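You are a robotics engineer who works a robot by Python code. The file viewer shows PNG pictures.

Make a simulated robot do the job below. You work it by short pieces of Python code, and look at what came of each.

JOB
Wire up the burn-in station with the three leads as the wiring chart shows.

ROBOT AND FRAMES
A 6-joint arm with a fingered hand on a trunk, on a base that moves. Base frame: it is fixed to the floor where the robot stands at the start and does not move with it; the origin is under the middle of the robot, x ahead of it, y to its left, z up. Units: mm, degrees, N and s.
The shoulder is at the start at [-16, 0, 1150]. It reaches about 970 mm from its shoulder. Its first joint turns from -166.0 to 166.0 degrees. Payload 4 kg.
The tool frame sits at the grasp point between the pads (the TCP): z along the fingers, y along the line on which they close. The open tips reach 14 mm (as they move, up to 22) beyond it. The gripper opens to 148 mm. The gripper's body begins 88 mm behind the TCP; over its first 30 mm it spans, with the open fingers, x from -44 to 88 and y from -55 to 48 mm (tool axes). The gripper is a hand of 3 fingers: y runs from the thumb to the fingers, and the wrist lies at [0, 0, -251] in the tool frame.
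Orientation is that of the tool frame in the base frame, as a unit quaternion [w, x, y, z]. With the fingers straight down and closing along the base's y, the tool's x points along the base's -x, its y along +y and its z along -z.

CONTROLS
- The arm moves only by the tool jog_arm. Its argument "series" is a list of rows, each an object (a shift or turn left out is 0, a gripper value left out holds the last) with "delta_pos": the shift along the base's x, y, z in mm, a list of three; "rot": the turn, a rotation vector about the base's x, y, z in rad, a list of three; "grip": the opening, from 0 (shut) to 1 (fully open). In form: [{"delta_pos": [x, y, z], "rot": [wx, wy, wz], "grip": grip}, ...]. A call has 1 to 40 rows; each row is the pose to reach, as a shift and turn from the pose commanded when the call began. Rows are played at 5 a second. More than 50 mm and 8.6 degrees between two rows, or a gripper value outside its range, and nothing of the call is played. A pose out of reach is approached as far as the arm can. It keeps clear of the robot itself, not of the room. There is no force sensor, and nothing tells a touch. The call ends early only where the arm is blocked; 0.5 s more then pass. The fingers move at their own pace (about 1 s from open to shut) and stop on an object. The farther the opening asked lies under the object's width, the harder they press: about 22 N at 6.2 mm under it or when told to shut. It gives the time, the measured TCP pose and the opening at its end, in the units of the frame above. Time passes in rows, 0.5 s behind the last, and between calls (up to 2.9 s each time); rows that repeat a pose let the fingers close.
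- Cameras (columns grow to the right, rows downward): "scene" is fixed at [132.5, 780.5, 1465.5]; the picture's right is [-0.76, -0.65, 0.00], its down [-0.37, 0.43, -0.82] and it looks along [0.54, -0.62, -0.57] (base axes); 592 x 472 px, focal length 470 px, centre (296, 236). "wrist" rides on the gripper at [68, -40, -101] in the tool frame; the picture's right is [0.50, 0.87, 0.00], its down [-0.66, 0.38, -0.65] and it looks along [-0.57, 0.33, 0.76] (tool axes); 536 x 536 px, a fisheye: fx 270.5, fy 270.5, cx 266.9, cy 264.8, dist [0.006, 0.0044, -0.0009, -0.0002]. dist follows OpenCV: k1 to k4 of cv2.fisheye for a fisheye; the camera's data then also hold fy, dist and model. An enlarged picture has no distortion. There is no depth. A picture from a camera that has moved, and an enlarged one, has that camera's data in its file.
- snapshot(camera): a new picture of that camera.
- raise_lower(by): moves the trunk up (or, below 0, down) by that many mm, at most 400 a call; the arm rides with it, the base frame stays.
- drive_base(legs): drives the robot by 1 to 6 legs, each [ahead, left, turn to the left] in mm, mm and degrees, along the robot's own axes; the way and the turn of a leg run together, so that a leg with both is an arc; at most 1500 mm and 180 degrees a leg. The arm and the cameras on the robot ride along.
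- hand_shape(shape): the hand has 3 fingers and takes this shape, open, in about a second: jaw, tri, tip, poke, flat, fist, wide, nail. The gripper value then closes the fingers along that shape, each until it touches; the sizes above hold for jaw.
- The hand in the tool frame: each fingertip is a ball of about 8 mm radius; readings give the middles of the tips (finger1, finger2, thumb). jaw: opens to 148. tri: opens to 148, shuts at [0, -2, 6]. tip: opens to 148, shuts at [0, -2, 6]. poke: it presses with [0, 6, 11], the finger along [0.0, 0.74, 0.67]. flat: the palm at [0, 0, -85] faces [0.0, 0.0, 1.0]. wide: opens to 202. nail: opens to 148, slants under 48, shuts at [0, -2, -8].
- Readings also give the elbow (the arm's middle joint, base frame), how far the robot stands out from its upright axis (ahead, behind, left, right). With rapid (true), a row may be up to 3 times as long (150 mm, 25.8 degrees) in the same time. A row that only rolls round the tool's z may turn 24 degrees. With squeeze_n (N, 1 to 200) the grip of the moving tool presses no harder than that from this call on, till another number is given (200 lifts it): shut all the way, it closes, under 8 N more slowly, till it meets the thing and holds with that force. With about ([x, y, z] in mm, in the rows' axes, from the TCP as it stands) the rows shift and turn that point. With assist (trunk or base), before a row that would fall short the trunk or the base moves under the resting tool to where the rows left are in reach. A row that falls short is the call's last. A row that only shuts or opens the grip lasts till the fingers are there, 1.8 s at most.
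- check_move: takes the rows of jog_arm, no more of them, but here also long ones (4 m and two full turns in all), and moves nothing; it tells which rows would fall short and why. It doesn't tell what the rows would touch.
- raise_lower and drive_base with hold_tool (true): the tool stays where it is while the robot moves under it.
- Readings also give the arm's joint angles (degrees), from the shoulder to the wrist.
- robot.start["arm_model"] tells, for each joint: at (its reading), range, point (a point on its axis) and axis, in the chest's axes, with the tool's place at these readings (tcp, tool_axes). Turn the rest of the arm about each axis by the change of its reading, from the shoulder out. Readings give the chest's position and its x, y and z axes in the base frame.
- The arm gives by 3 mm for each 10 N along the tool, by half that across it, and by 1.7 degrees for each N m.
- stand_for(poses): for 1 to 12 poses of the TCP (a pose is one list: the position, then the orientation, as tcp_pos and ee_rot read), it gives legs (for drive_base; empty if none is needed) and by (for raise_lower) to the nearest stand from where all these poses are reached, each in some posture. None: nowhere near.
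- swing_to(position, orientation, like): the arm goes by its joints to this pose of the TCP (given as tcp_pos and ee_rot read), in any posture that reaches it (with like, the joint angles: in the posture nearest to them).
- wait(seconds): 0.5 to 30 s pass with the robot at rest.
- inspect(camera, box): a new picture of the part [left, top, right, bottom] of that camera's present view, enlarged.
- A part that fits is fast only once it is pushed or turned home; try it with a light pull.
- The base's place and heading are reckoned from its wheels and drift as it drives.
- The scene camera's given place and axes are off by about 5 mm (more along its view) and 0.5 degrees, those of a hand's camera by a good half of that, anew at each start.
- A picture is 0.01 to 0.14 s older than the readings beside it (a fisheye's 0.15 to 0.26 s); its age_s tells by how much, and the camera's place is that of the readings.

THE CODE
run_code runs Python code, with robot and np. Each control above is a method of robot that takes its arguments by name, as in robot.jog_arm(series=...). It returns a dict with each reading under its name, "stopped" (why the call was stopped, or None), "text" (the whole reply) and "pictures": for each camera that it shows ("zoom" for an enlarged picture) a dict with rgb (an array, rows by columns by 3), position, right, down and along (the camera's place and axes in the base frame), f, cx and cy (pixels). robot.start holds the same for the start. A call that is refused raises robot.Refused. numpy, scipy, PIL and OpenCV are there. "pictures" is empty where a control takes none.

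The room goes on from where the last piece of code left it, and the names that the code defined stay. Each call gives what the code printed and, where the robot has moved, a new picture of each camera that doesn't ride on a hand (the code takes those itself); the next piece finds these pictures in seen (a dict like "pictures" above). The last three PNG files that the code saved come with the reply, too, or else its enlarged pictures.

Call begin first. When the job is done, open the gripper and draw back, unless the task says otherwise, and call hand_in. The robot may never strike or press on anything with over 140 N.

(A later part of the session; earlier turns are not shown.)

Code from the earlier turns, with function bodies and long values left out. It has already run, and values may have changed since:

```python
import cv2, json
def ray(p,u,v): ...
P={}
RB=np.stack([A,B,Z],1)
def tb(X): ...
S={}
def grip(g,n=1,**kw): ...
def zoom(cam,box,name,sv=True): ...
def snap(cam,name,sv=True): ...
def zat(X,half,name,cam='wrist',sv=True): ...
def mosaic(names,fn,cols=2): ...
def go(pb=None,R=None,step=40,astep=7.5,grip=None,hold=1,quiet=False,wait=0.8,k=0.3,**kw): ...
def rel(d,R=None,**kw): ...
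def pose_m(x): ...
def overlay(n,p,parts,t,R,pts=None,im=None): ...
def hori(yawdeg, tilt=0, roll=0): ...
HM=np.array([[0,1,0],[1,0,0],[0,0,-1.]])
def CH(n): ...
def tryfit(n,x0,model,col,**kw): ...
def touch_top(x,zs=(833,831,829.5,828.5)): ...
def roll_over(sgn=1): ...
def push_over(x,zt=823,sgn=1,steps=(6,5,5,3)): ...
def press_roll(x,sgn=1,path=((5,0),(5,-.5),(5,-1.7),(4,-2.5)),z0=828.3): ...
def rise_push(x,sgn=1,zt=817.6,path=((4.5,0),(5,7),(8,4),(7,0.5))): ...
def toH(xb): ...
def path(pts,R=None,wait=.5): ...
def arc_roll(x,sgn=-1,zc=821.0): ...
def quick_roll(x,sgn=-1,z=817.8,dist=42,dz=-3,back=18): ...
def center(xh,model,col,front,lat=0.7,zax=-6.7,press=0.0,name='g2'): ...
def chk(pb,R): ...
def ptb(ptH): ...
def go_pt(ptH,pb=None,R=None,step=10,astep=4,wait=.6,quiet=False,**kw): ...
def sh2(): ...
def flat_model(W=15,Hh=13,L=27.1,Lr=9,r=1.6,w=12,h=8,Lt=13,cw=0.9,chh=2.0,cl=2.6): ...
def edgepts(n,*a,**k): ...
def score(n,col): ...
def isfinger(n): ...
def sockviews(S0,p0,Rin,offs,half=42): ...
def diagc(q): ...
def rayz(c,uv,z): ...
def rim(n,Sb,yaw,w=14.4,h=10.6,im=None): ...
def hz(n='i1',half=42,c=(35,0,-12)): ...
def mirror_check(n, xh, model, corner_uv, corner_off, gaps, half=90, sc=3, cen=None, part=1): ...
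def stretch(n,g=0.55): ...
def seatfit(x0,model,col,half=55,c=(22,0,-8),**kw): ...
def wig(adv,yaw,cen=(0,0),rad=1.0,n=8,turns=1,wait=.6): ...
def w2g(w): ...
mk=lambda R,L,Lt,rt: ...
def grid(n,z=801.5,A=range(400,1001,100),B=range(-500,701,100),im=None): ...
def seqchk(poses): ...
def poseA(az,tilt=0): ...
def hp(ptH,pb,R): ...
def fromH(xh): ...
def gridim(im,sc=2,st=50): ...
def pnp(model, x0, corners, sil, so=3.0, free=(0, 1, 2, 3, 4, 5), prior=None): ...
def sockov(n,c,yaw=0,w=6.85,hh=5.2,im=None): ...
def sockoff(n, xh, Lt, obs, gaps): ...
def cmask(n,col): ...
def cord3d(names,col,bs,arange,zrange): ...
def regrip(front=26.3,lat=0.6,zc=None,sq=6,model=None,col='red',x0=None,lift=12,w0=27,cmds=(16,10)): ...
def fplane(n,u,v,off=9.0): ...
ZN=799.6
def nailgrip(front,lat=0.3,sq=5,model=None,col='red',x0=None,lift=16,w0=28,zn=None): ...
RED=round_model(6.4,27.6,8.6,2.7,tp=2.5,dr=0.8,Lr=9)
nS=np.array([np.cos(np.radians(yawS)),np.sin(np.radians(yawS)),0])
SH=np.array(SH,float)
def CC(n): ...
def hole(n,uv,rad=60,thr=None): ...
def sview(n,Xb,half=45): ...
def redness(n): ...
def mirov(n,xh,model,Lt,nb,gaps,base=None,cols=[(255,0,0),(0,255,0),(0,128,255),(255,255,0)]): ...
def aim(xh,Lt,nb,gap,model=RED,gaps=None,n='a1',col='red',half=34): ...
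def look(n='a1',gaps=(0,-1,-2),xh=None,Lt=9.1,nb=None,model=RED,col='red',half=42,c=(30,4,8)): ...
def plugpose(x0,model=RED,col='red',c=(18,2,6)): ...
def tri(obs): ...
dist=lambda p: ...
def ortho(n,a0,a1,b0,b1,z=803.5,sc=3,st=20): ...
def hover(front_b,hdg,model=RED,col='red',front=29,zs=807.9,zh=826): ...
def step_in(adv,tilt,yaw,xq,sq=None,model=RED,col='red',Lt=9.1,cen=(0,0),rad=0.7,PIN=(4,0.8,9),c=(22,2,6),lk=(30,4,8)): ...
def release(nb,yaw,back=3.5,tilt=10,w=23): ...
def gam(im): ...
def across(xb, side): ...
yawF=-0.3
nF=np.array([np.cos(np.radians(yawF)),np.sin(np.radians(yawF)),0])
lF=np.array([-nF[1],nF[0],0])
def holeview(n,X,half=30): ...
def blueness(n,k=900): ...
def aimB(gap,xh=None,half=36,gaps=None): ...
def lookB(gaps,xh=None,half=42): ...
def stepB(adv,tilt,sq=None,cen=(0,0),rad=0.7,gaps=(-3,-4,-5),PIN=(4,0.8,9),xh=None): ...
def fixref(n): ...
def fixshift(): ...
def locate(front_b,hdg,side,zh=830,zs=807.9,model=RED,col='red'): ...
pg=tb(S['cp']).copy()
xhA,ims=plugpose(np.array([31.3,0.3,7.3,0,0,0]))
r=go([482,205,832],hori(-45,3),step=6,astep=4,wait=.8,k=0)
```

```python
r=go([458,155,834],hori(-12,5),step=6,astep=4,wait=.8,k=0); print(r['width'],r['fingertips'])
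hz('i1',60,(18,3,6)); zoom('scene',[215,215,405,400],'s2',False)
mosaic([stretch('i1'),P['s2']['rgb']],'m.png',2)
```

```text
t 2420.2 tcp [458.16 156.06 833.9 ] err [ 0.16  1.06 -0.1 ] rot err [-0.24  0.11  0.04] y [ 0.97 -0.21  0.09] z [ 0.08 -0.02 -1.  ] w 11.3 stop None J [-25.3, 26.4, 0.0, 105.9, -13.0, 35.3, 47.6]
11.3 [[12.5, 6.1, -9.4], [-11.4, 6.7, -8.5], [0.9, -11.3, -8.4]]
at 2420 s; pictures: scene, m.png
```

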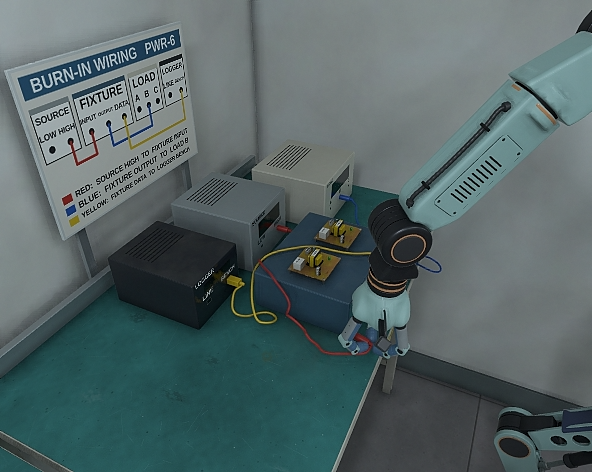

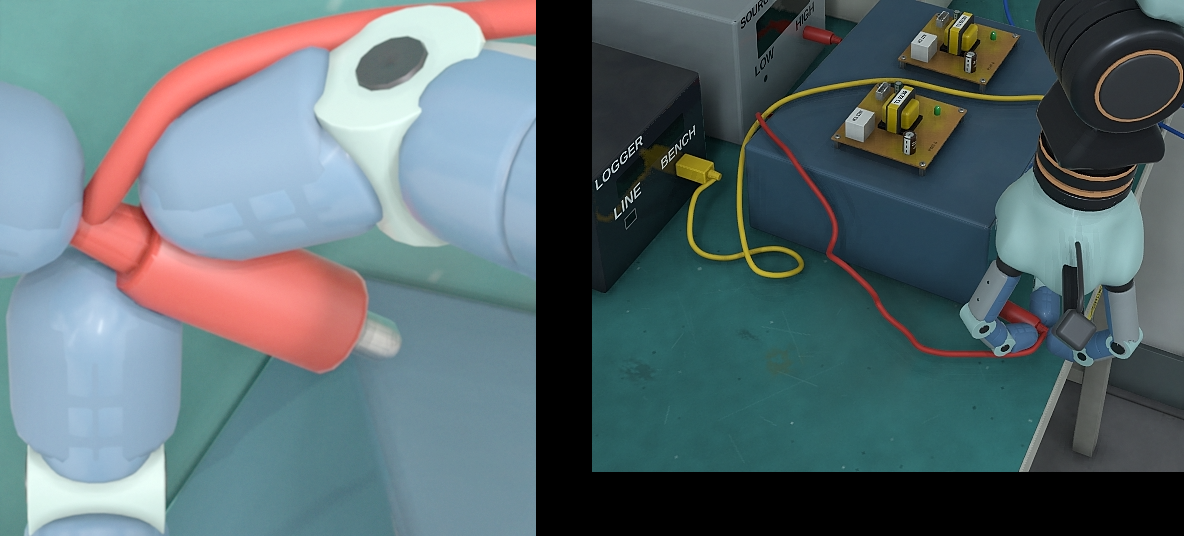

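```python
r=go([453,78,835.5],hori(yawF,5),step=6,astep=4,wait=.8,k=0); print(r['width'],r['fingertips'])
hz('i1',45,(20,2,6))
x,m,ims=tryfit('i1',np.array([32,0.3,6.3,0,0.04,0]),RED,'red',free=(0,1,2,3,4),rngs=(30,15,8,4))
zoom('scene',[215,215,405,400],'s2',False); zat(ptb([18,2,6]),14,'s1','scene',False); snap('wrist','w',False)
mosaic(ims+[P['s2']['rgb'],P['s1']['rgb'],stretch('w')],'m.png',2)
```

```text
t 2423.9 tcp [452.58  80.36 833.4 ] err [-0.42  2.36 -2.1 ] rot err [-0.13 -0.13 -0.09] y [ 1.   -0.01  0.09] z [ 0.09 -0.   -1.  ] w 11.3 stop None J [-16.2, 22.2, 0.0, 113.3, -8.7, 30.1, 24.1]
11.3 [[12.5, 6.1, -9.4], [-11.4, 6.7, -8.5], [0.9, -11.3, -8.4]]
fit pos [31.21  0.36  6.64] ypr [0.2  2.01 0.  ] m [] n [79] mad 0.09 sd [0.19 0.17 0.23 1.2  1.43]
at 2424 s; pictures: scene, m.png
```

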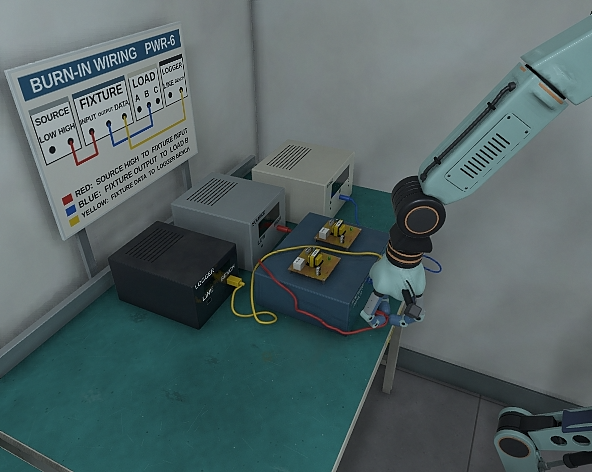

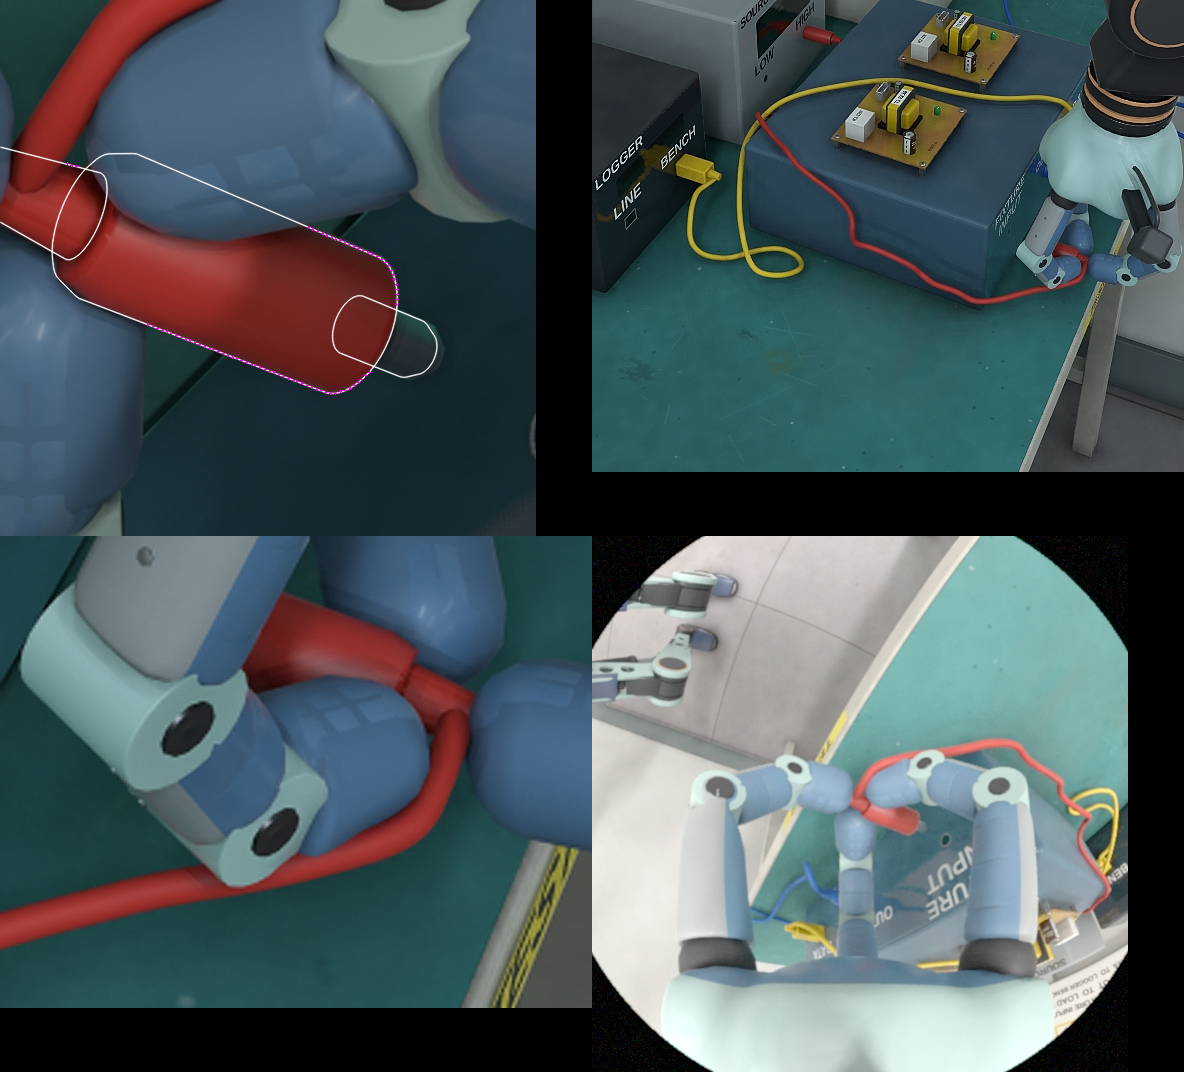

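```python
xhA=x.copy(); t,R=pose_m(xhA); tipA=t+R@[9.1,0,0]; print(tipA)
SI=np.array([506.7,77.5,846.2])
r=go_pt(tipA,SI-7*nF,hori(yawF,5),step=3,wait=1.0)
x2,ims2=plugpose(xhA)
ims=aim(xhA,9.1,nF,7,half=38)
mosaic(ims+ims2,'m.png',2)
```

```text
[40.3   0.39  6.33]
t 2425.8 tcp [460.73  79.38 834.6 ] err [ 0.63  2.03 -1.79] rot err [-0.13 -0.13 -0.09] y [ 1.   -0.01  0.09] z [ 0.09 -0.   -1.  ] w 11.3 stop None J [-15.8, 22.7, 0.0, 111.9, -8.3, 31.0, 23.3]
fit pos [31.16  0.34  6.65] ypr [-0.45  2.76  0.  ] off [ 1.67 -0.81] n [92, 6] mad 0.1 sd [0.06 0.05 0.07 0.41 0.49]
world yaw -0.8 nose-up 2.4 rot err [-0.13 -0.13 -0.09]
gap 6 left 1.80 up 3.02 ax [49.4 72. ]
gap 7 left 1.08 up 2.12 ax [49.4 72. ]
gap 8 left 0.36 up 1.23 ax [49.4 72. ]
at 2426 s; pictures: scene, m.png
```

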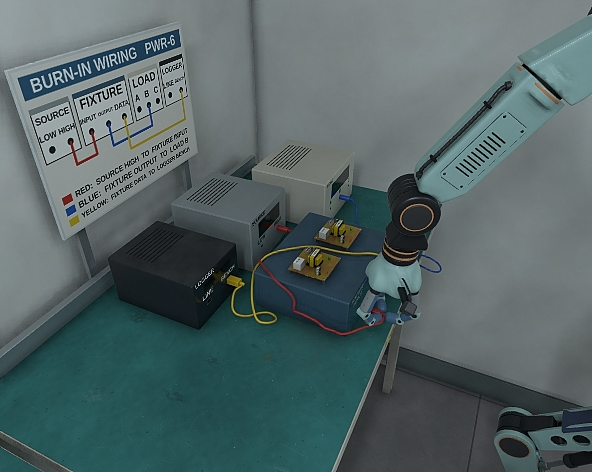

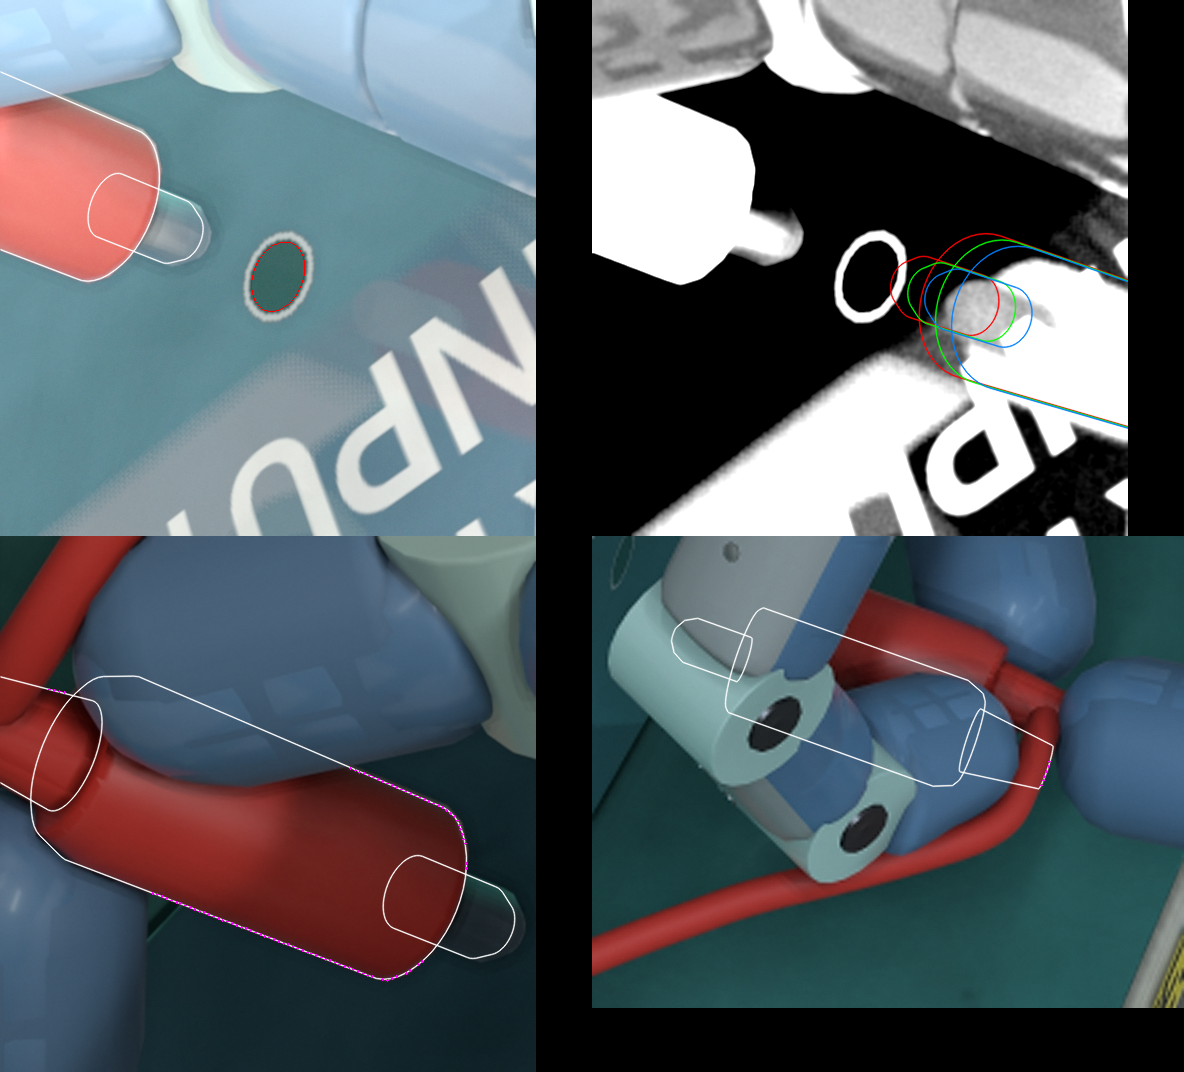

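```python
print([ (m_[:,0].min(),m_[:,0].max(),np.abs(m_[:,1]).max()) for m_ in RED])
rel(3.7*nF+[0,-0.3,0.2],step=2,wait=1.0,quiet=True)
def redness2(n,k=350):
    im=cv2.GaussianBlur(np.asarray(P[n]['rgb']).astype(float),(0,0),1.5); q=np.log((im[...,0]+3)/(im[...,1]+3)); m=np.median(q)
    return np.repeat(np.clip(100+(q-m)*k,0,255).astype(np.uint8)[...,None],3,2).copy()
def aimR(gap,xh,half=36,gaps=None):
    ims=aim(xh,9.1,nF,gap,half=half)
    return [ims[0],mirov('a1',xh,RED,9.1,nF,[gap-1,gap,gap+1] if gaps is None else gaps,base=redness2('a1')),mirov('a1',xh,RED,9.1,nF,[gap],base=stretch('a1')),redness2('a1')]
mosaic(aimR(5.5,xhA),'m.png',2)
```

```text
[(np.float64(-27.6), np.float64(0.0), np.float64(6.4)), (np.float64(0.0), np.float64(8.6), np.float64(2.7)), (np.float64(-36.6), np.float64(-27.6), np.float64(3.8))]
gap 4.5 left 0.93 up 1.60 ax [52.2 77.8]
gap 5.5 left 0.19 up 0.67 ax [52.2 77.8]
gap 6.5 left -0.55 up -0.25 ax [52.2 77.8]
at 2428 s; pictures: scene, m.png
```

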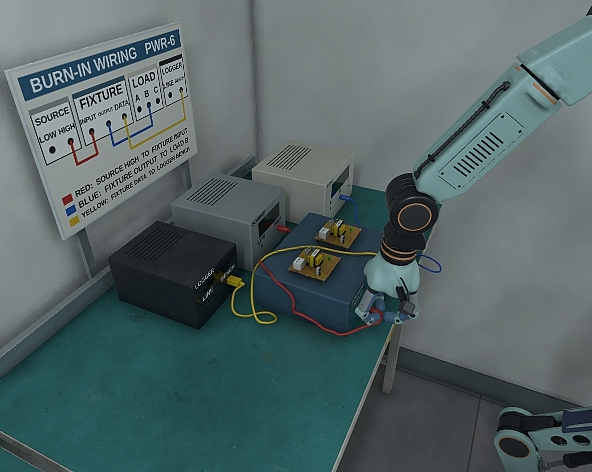

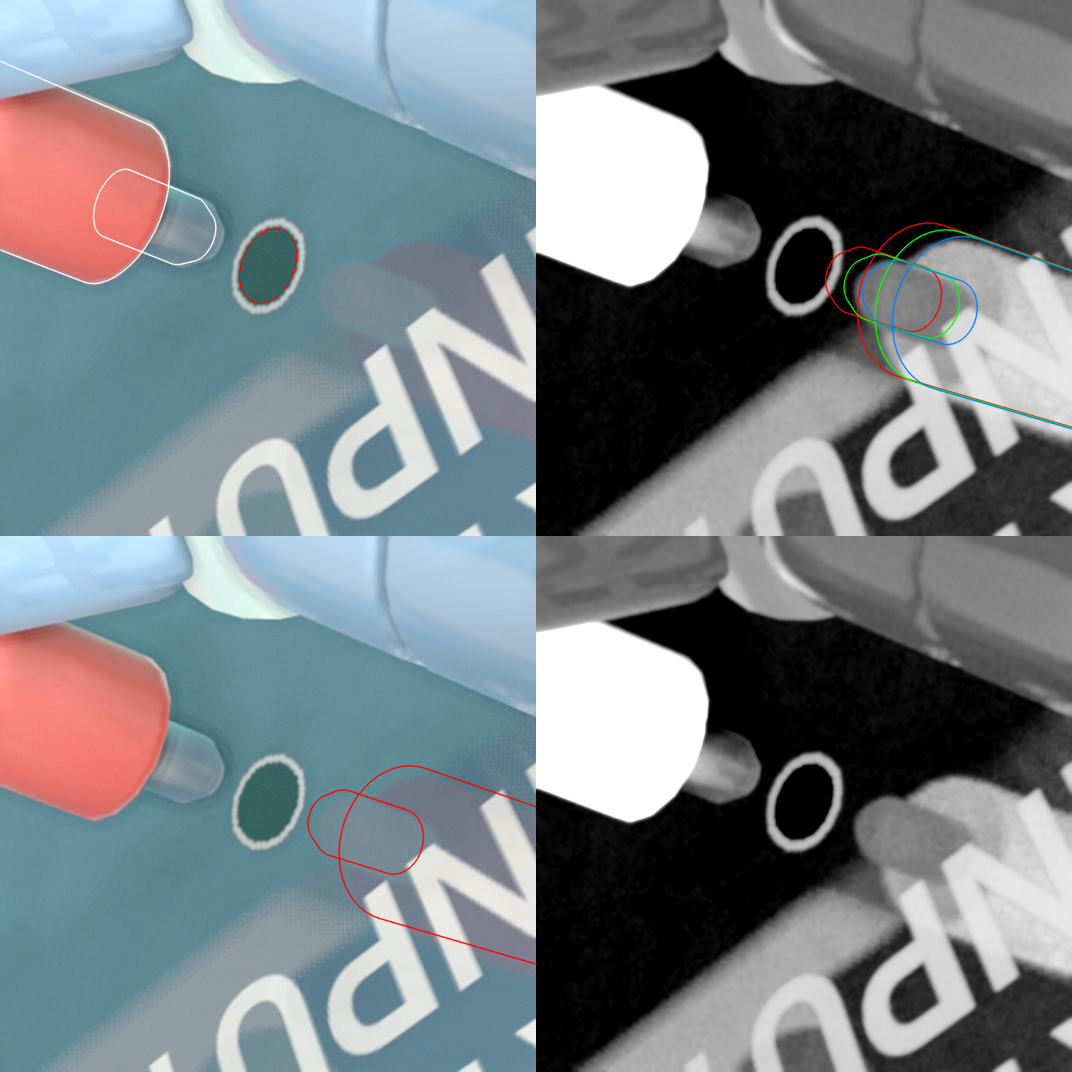

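```python
rel(3.0*nF-0.55*lF+[0,0,-0.25],step=1.5,wait=1.0,quiet=True)
mosaic(aimR(3.5,xhA),'m.png',2); print(tb(S['p'])-tb(S['cp']))
```

```text
gap 2.5 left 0.97 up 0.51 ax [47.3 83.9]
gap 3.5 left 0.22 up -0.45 ax [47.3 83.9]
gap 4.5 left -0.54 up -1.41 ax [47.3 83.9]
[-0.24  1.45 -0.64]
at 2429 s; pictures: scene, m.png
```

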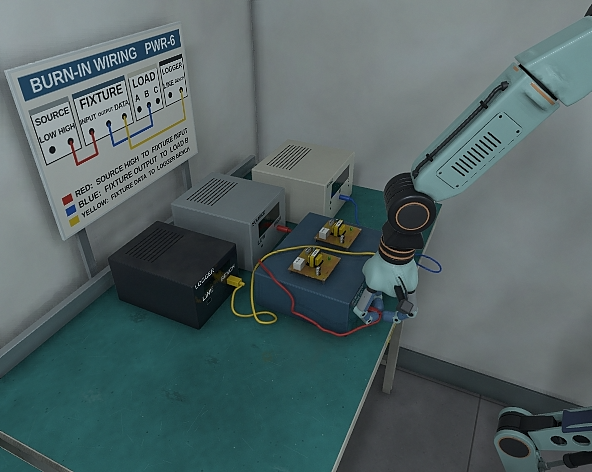

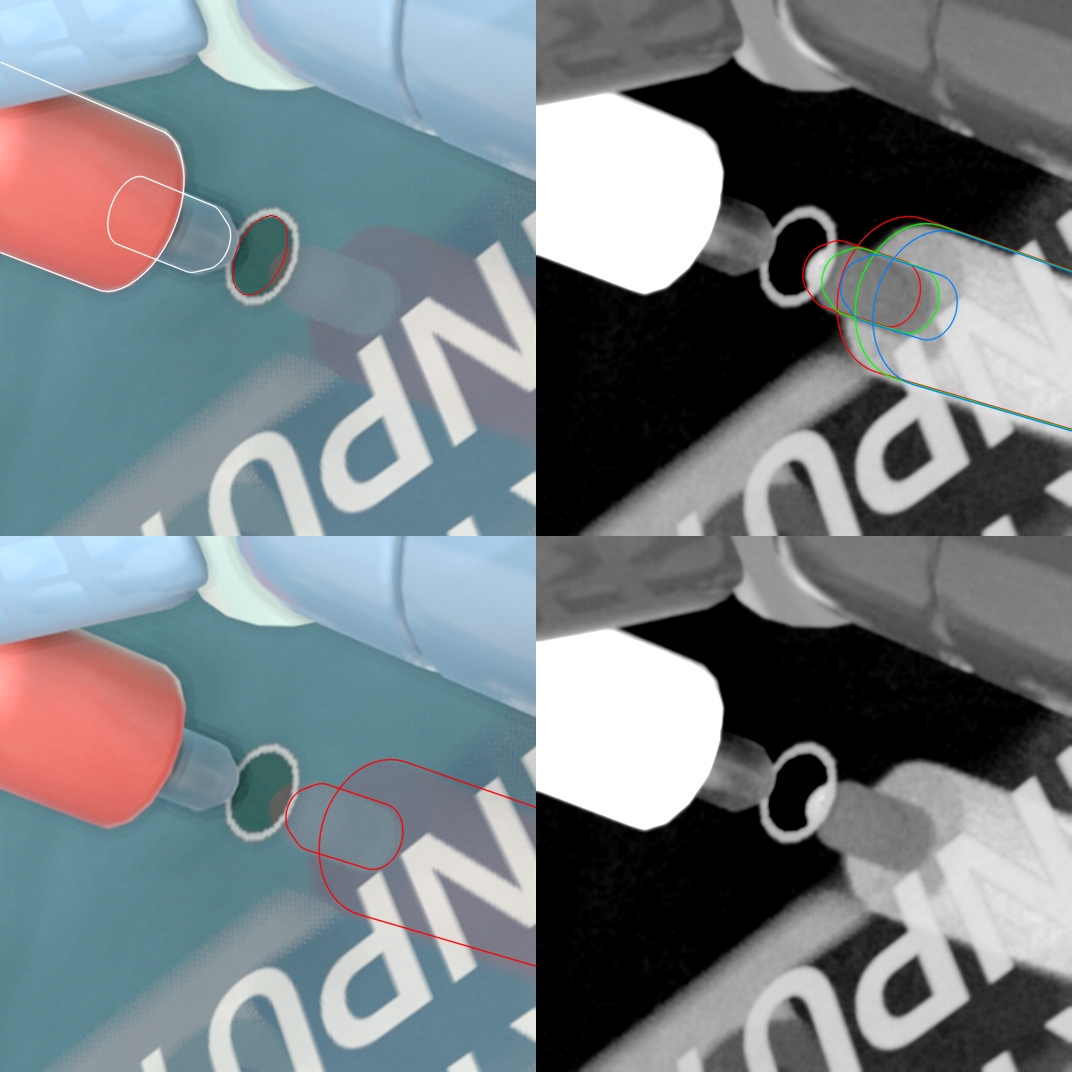

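```python
c=CH('a1'); RH=RB.T@S['cR']@HM; nh=RH.T@nF; t,R=pose_m(xhA); tip=t+R@[9.1,0,0]
o,d=ray(c,263,256.5); X=o+d*((tip+3.0*nh-o)@nh)/(d@nh); dd=RH@(X-tip); print(dd@lF,dd[2])
assert abs(dd@lF)<1.2 and abs(dd[2])<1.2
rel(2.8*nF+(dd@lF)*lF+[0,0,dd[2]],step=1.0,wait=.5,quiet=True)
r=wig(2.0,yawF,rad=.5); print(tb(S['p'])-tb(S['cp']),r['width'],r['fingertips'])
def lookR(gaps,xh,half=42):
    hz('a1',half,(32,4,8))
    return [overlay('a1',CH('a1'),RED,*pose_m(xh),im=stretch('a1')),mirov('a1',xh,RED,9.1,nF,gaps,base=redness2('a1'))]
ims=lookR([-1,-2,-3],xhA); zat(ptb([25,0,5]),22,'s1','scene',False); ims+= [stretch('a1'),P['s1']['rgb']]
mosaic(ims,'m.png',2)
```

```text
0.8599895022839386 0.4025039096117145
[-0.25  1.01 -2.14] 9.6 [[12.2, 6.2, -7.5], [-12.9, 5.2, -8.2], [0.2, -11.5, -9.3]]
at 2433 s; pictures: scene, m.png
```

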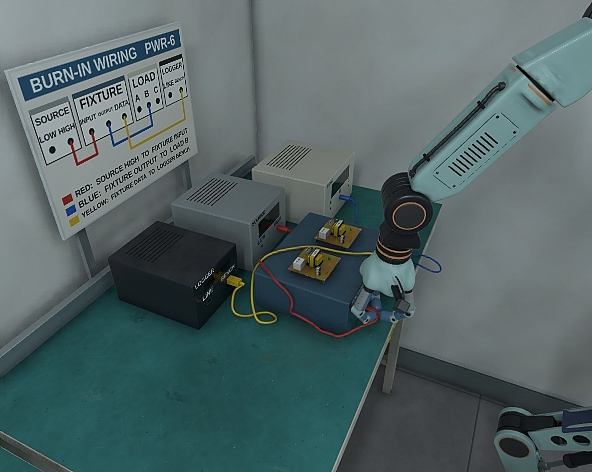

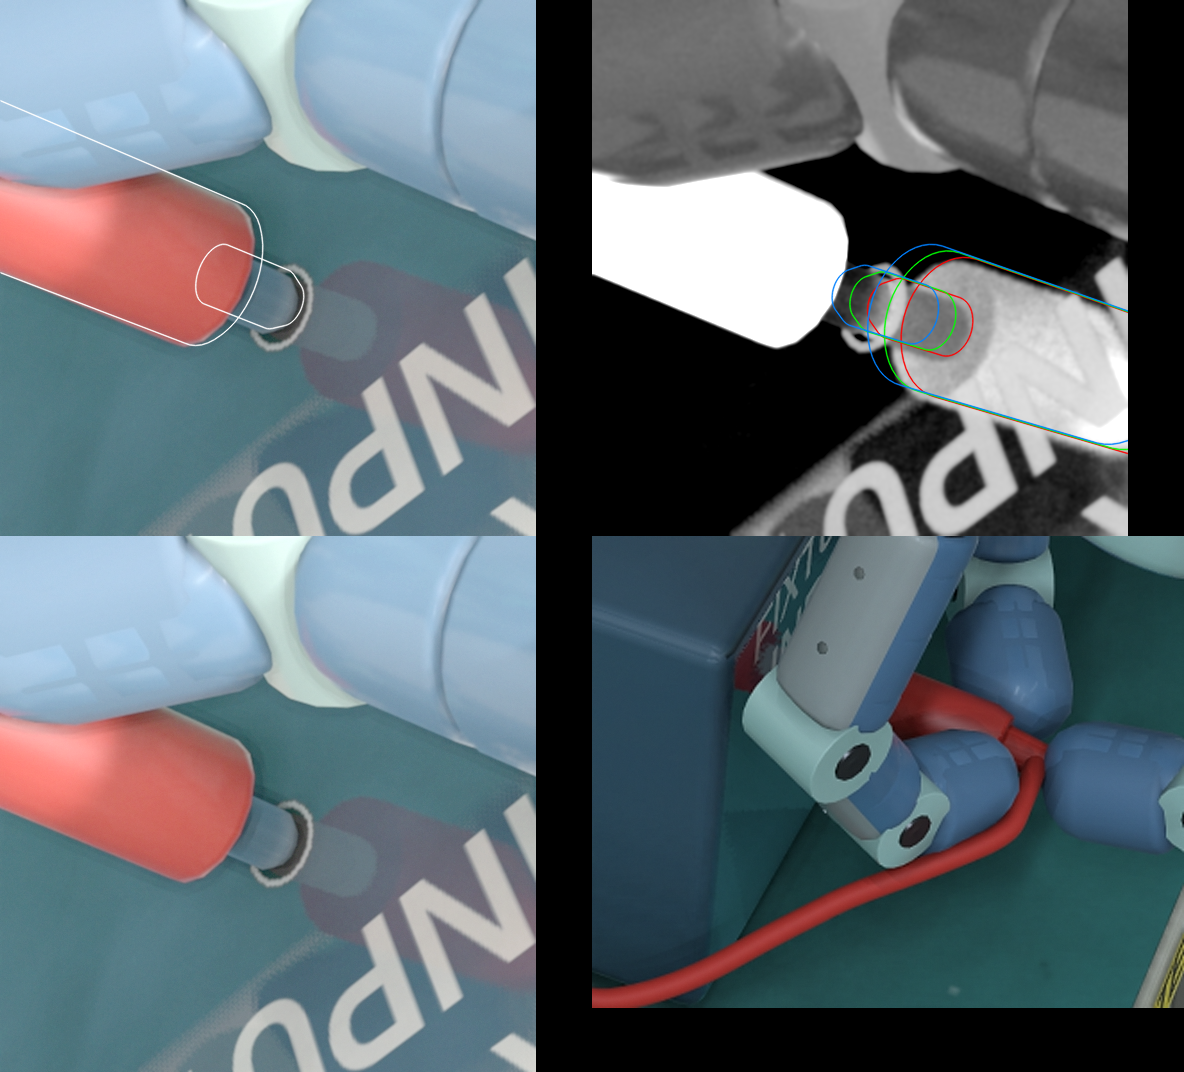

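```python
xq,m,ims=tryfit('a1',xhA,RED,'red',free=(0,1,2),rngs=(12,6,4))
hz('i1',45,(20,2,6)); xq2,m,ims2=tryfit('i1',xq,RED,'red',free=(0,1,2,3,4),rngs=(12,6,4))
c=CH('a1'); RH=RB.T@S['cR']@HM; nh=RH.T@nF
for xx in (xq,xq2):
    t,R=pose_m(xx); tip=t+R@[9.1,0,0]
    for g in (0,-0.5,-1,-1.5):
        o,d=ray(c,281.5,308); X=o+d*((tip+g*nh-o)@nh)/(d@nh); dd=RH@(X-tip); print(g,round(dd@lF,2),round(dd[2],2))
im=[gridim(mirov('a1',xq,RED,9.1,nF,[0,-0.6,-1.2],base=redness2('a1'))[150:450,150:450],1.8),gridim(overlay('a1',c,RED,*pose_m(xq),im=stretch('a1'))[150:450,150:450],1.8)]
mosaic(im+ims2,'m.png',2)
```

```text
fit pos [31.8  -1.24  4.96] ypr [0.2  2.01 0.  ] m [] n [72] mad 0.67 sd [0.23 0.2  0.27]
fit pos [30.94 -0.67  5.99] ypr [-1.96  2.35  0.  ] m [] n [70] mad 0.1 sd [0.21 0.19 0.25 1.37 1.69]
0 -0.78 -0.47
-0.5 -0.37 0.03
-1 0.03 0.54
-1.5 0.43 1.04
0 -0.23 -0.4
-0.5 0.17 0.1
-1 0.58 0.6
-1.5 0.98 1.1
at 2433 s; pictures: m.png
```

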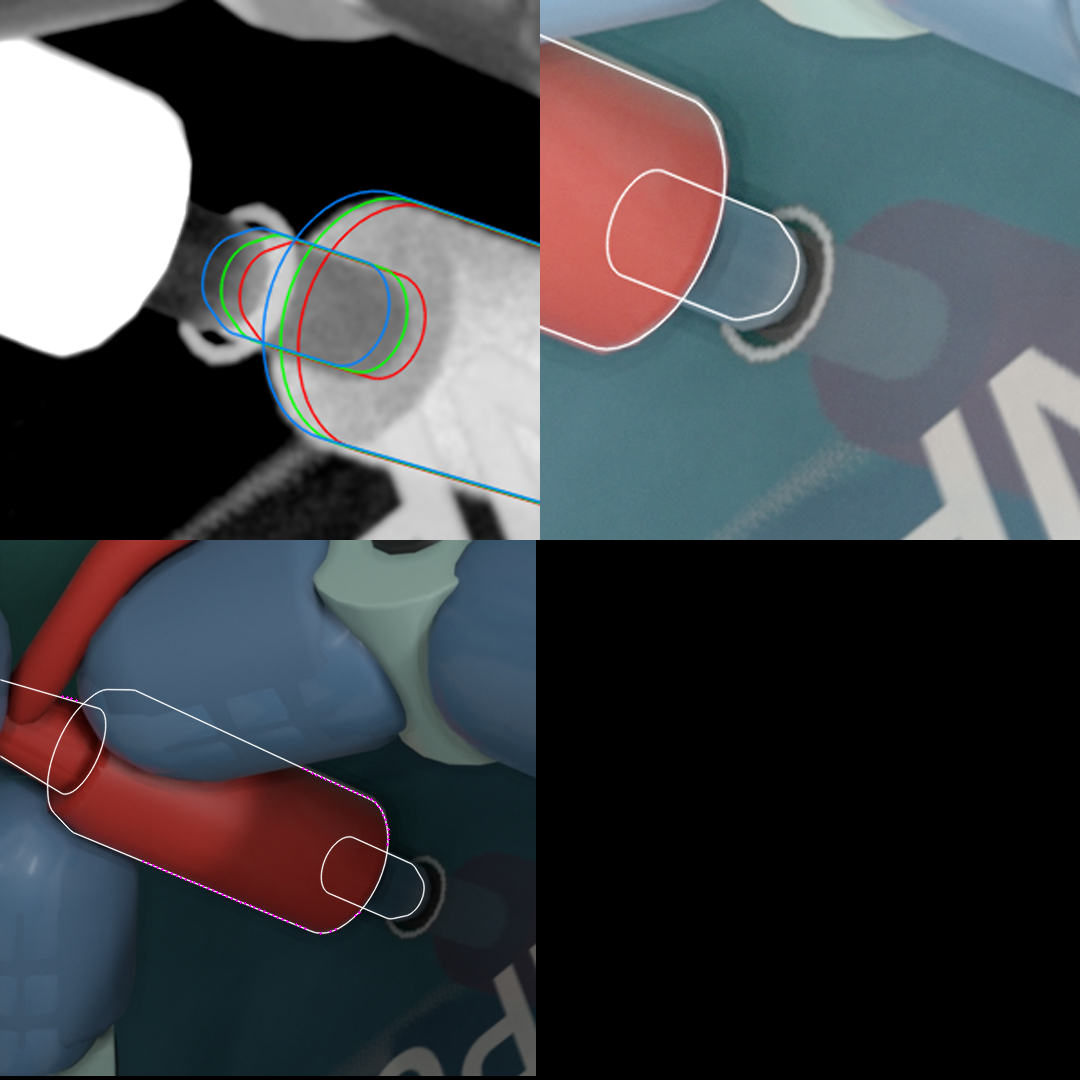

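```python
def stepR(adv,tilt,xq,sq=None,cen=(0,0),rad=0.7,gaps=(-3,-4,-5),PIN=(4,0.8,9)):
    if sq: grip(0,2,squeeze_n=sq)
    if tilt is not None: go_pt(PIN,ptb(PIN),hori(yawF,tilt),astep=1,wait=0,quiet=True)
    r=wig(adv,yawF,cen=cen,rad=rad,n=8,wait=.8); print('err',tb(S['p'])-tb(S['cp']),r['width'],r['fingertips'],'cp',tb(S['cp']))
    hz('i1',45,(20,2,6)); xq,m,ims2=tryfit('i1',xq,RED,'red',free=(0,1,2,3,4),rngs=(20,12,6,4))
    RHm=RB.T@S['cR']@HM; t,R=pose_m(xq); ax=RHm@R[:,0]
    print('world yaw %.1f nose-up %.1f'%(np.degrees(np.arctan2(ax[1],ax[0])),np.degrees(np.arcsin(ax[2]))))
    ims=lookR(list(gaps),xq); zat(ptb([22,0,5]),14,'s1','scene',False)
    mosaic(ims+ims2+[P['s1']['rgb']],'m.png',2); return xq
xq=stepR(1.5,None,xq2,sq=8,cen=(-0.7,0),rad=.5,gaps=(-1,-2,-3))
```

```text
err [-0.61  0.97 -1.04] 8.5 [[11.2, 4.9, -9.6], [-10.9, 3.7, -7.5], [0.7, -11.3, -9.1]] cp [473.1   76.6  836.74]
fit pos [30.82 -0.48  5.4 ] ypr [-1.9   4.17  0.  ] m [] n [68] mad 0.1 sd [0.24 0.2  0.26 1.52 1.8 ]
world yaw -2.2 nose-up 0.8
at 2437 s; pictures: scene, m.png
```

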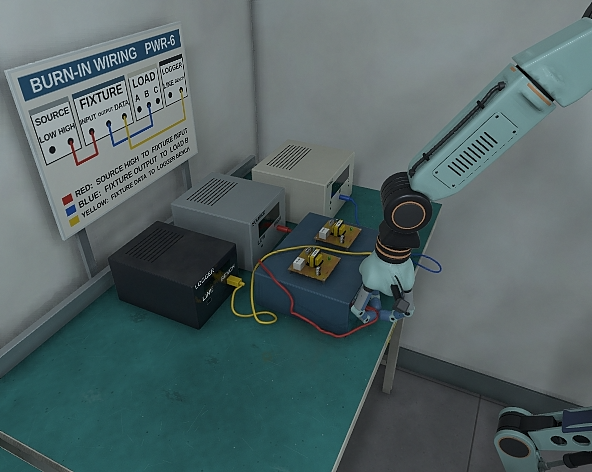

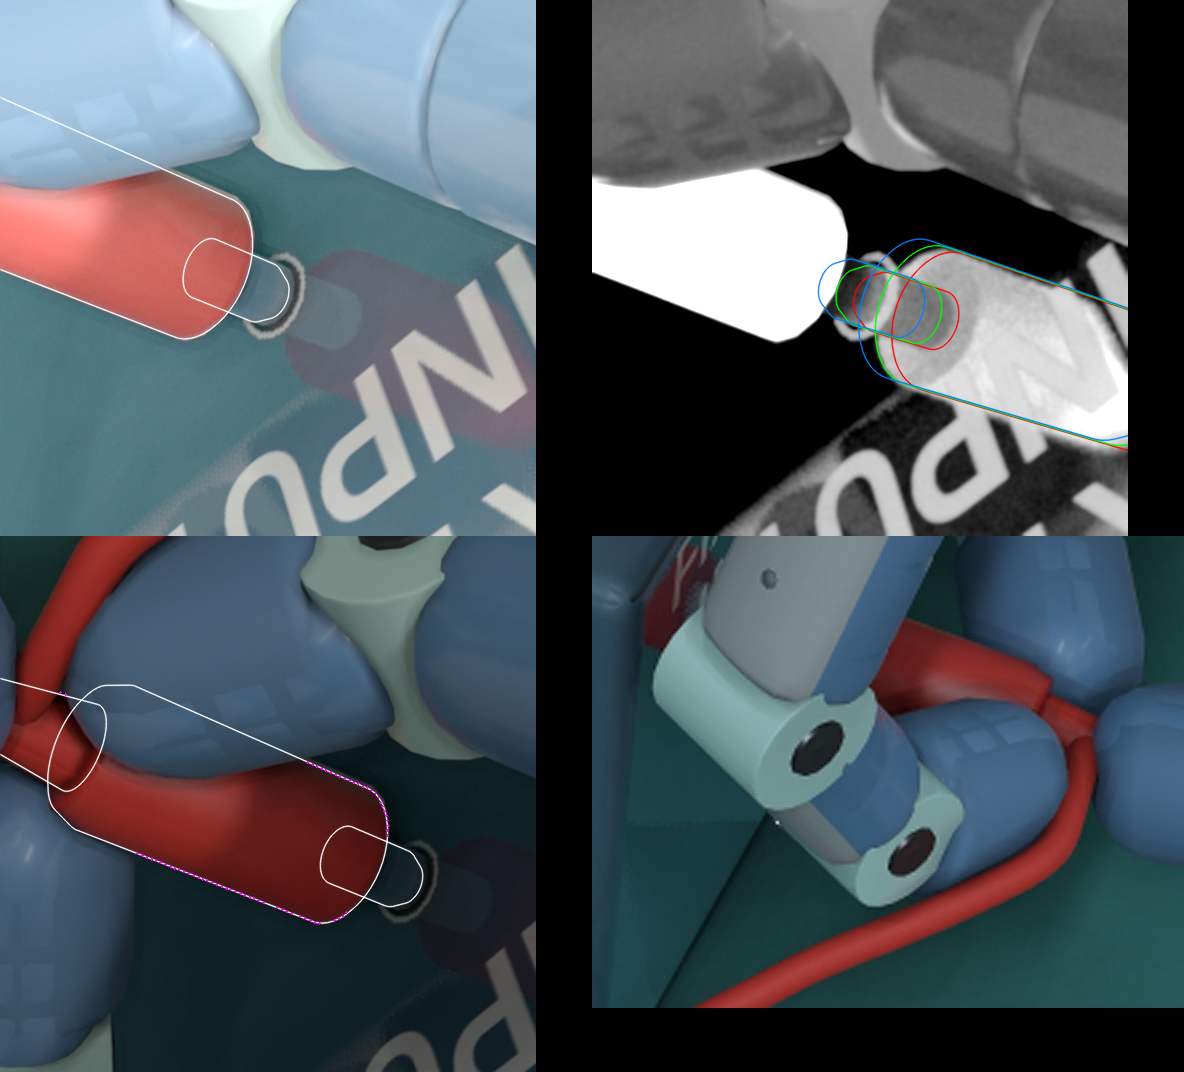

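```python
xq=stepR(1.5,7,xq,sq=10,cen=(-0.5,0),rad=.6,gaps=(-2,-3,-4))
```

```text
err [-1.6   1.87 -0.83] 7.6 [[11.2, 4.9, -9.6], [-10.9, 3.7, -7.5], [0.3, -9.7, -8.8]] cp [474.92  76.09 836.63]
fit pos [31.    0.09  4.12] ypr [-0.69  6.07  0.  ] m [] n [70] mad 0.07 sd [0.28 0.2  0.27 1.63 1.84]
world yaw -1.0 nose-up 0.9
at 2441 s; pictures: scene, m.png
```

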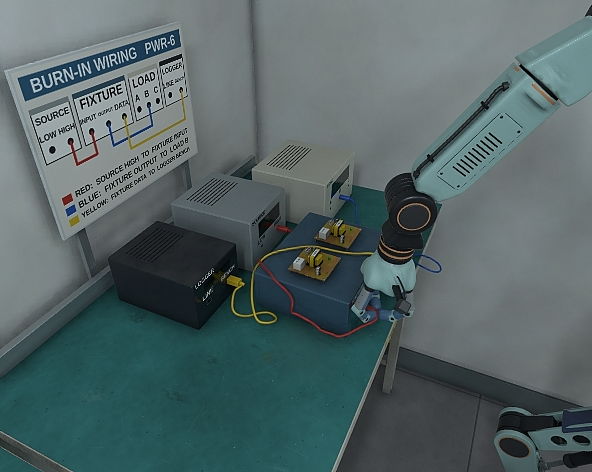

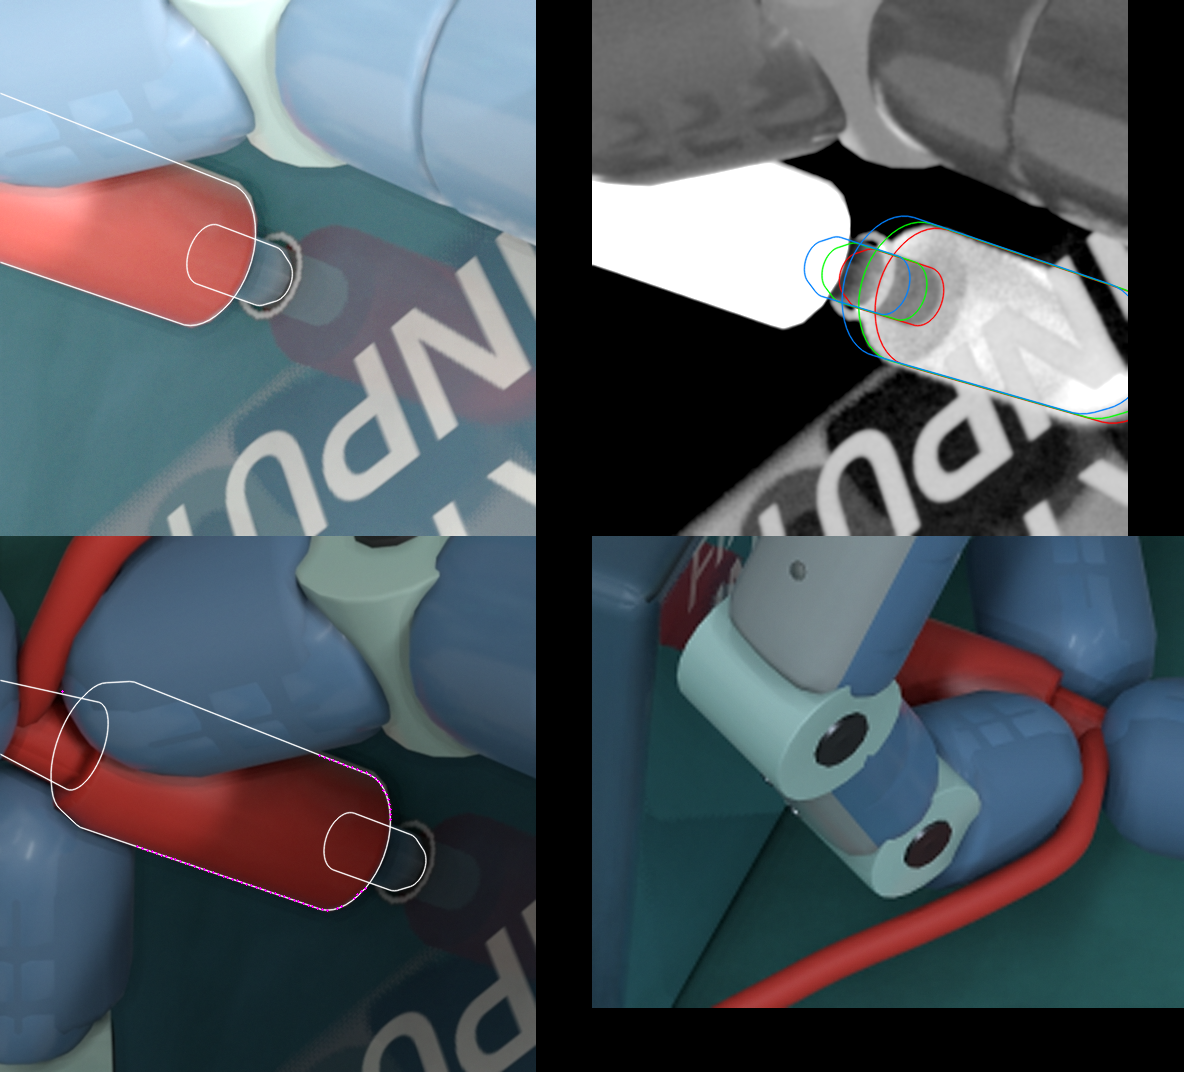

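```python
xq=stepR(1.6,9,xq,sq=11,cen=(-0.1,0),rad=.6,gaps=(-3,-4,-5)); fixshift()
```

```text
err [-1.7   1.45 -1.14] 7.4 [[10.9, 4.4, -9.5], [-10.9, 3.7, -7.5], [0.3, -9.7, -8.8]] cp [476.85  75.98 836.54]
fit pos [30.83  0.07  3.07] ypr [-0.93  8.11  0.  ] m [] n [68] mad 0.08 sd [0.3  0.22 0.3  1.61 1.76]
world yaw -1.2 nose-up 0.9
fixture shift px ((-0.1380795818059255, -0.5400966969150147), 0.05473439609857253)
at 2445 s; pictures: scene, m.png
```

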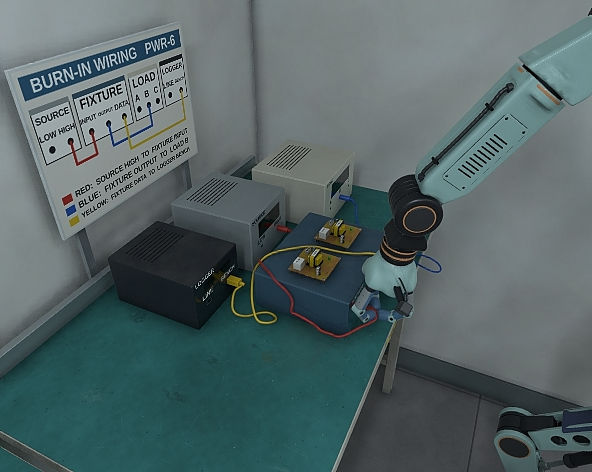

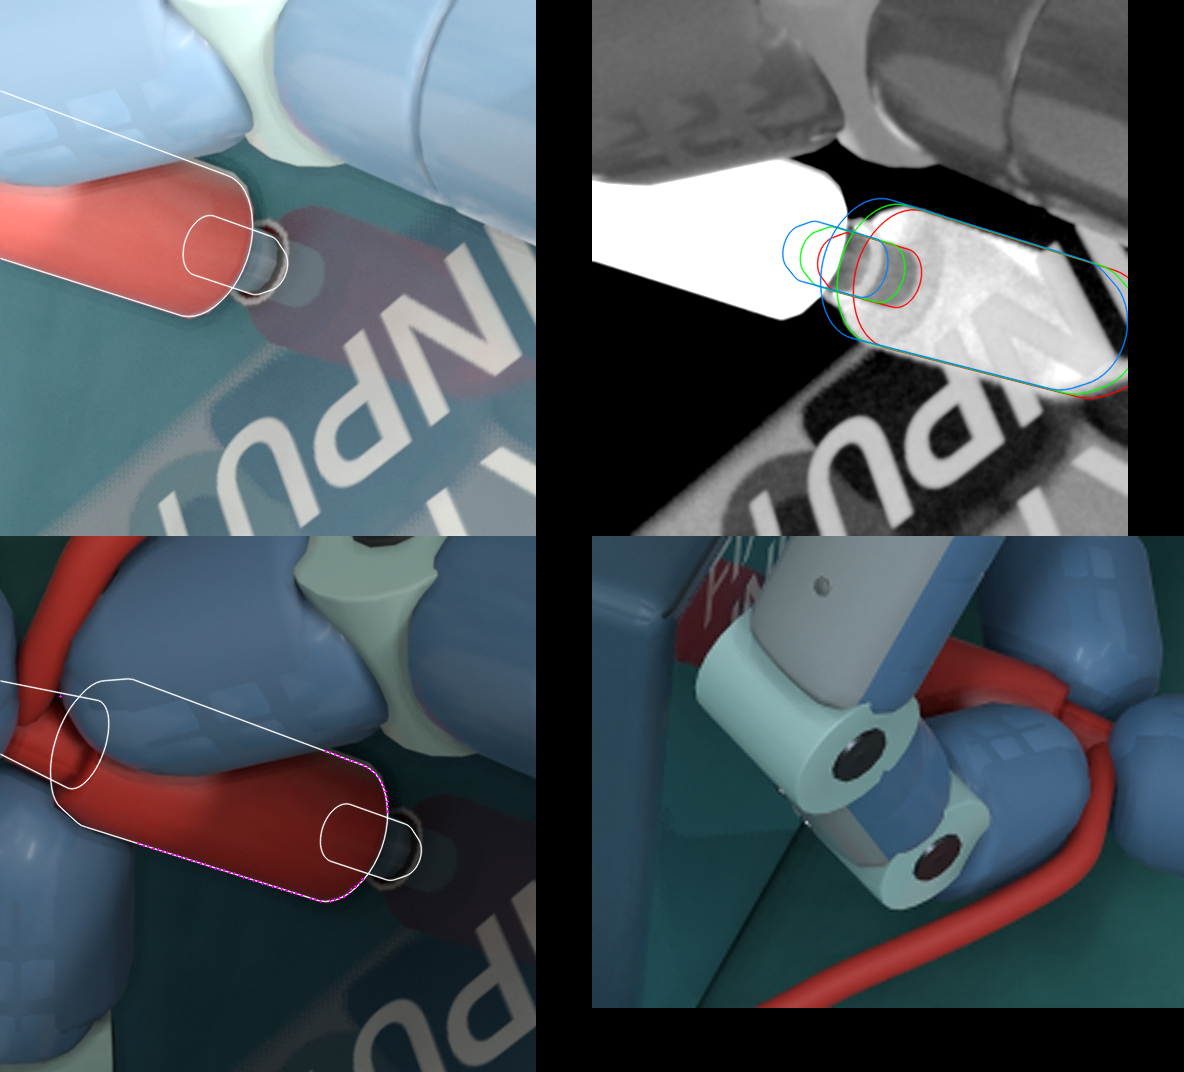

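```python
def fixref(n):
    zoom('scene',[285,235,345,290],n,False); return cv2.cvtColor(np.asarray(P[n]['rgb']),cv2.COLOR_RGB2GRAY).astype(np.float32)
F0=fixref('f0')
def fixshift():
    F=fixref('f1'); h,w=F.shape; a=F0[int(h*.3):,:int(w*.85)]; b=F[int(h*.3):,:int(w*.85)]
    print('fixture shift px',cv2.phaseCorrelate(cv2.GaussianBlur(a,(0,0),2),cv2.GaussianBlur(b,(0,0),2),cv2.createHanningWindow(a.shape[::-1],cv2.CV_32F)))
xq=stepR(1.6,10.5,xq,sq=12,cen=(0,0.1),rad=.7,gaps=(-4,-5,-6)); fixshift()
```

```text
err [-2.33  1.01 -1.47] 7.2 [[10.9, 5.0, -7.8], [-10.9, 3.7, -7.5], [-0.3, -10.9, -9.0]] cp [478.7   75.97 836.57]
fit pos [30.15  0.06  2.49] ypr [-1.05  9.29  0.  ] m [] n [59] mad 0.08 sd [0.35 0.24 0.35 1.85 1.99]
world yaw -1.3 nose-up 1.2
fixture shift px ((-0.03968695181873727, -0.0023608847421883183), 0.9776121457417806)
at 2448 s; pictures: scene, m.png
```

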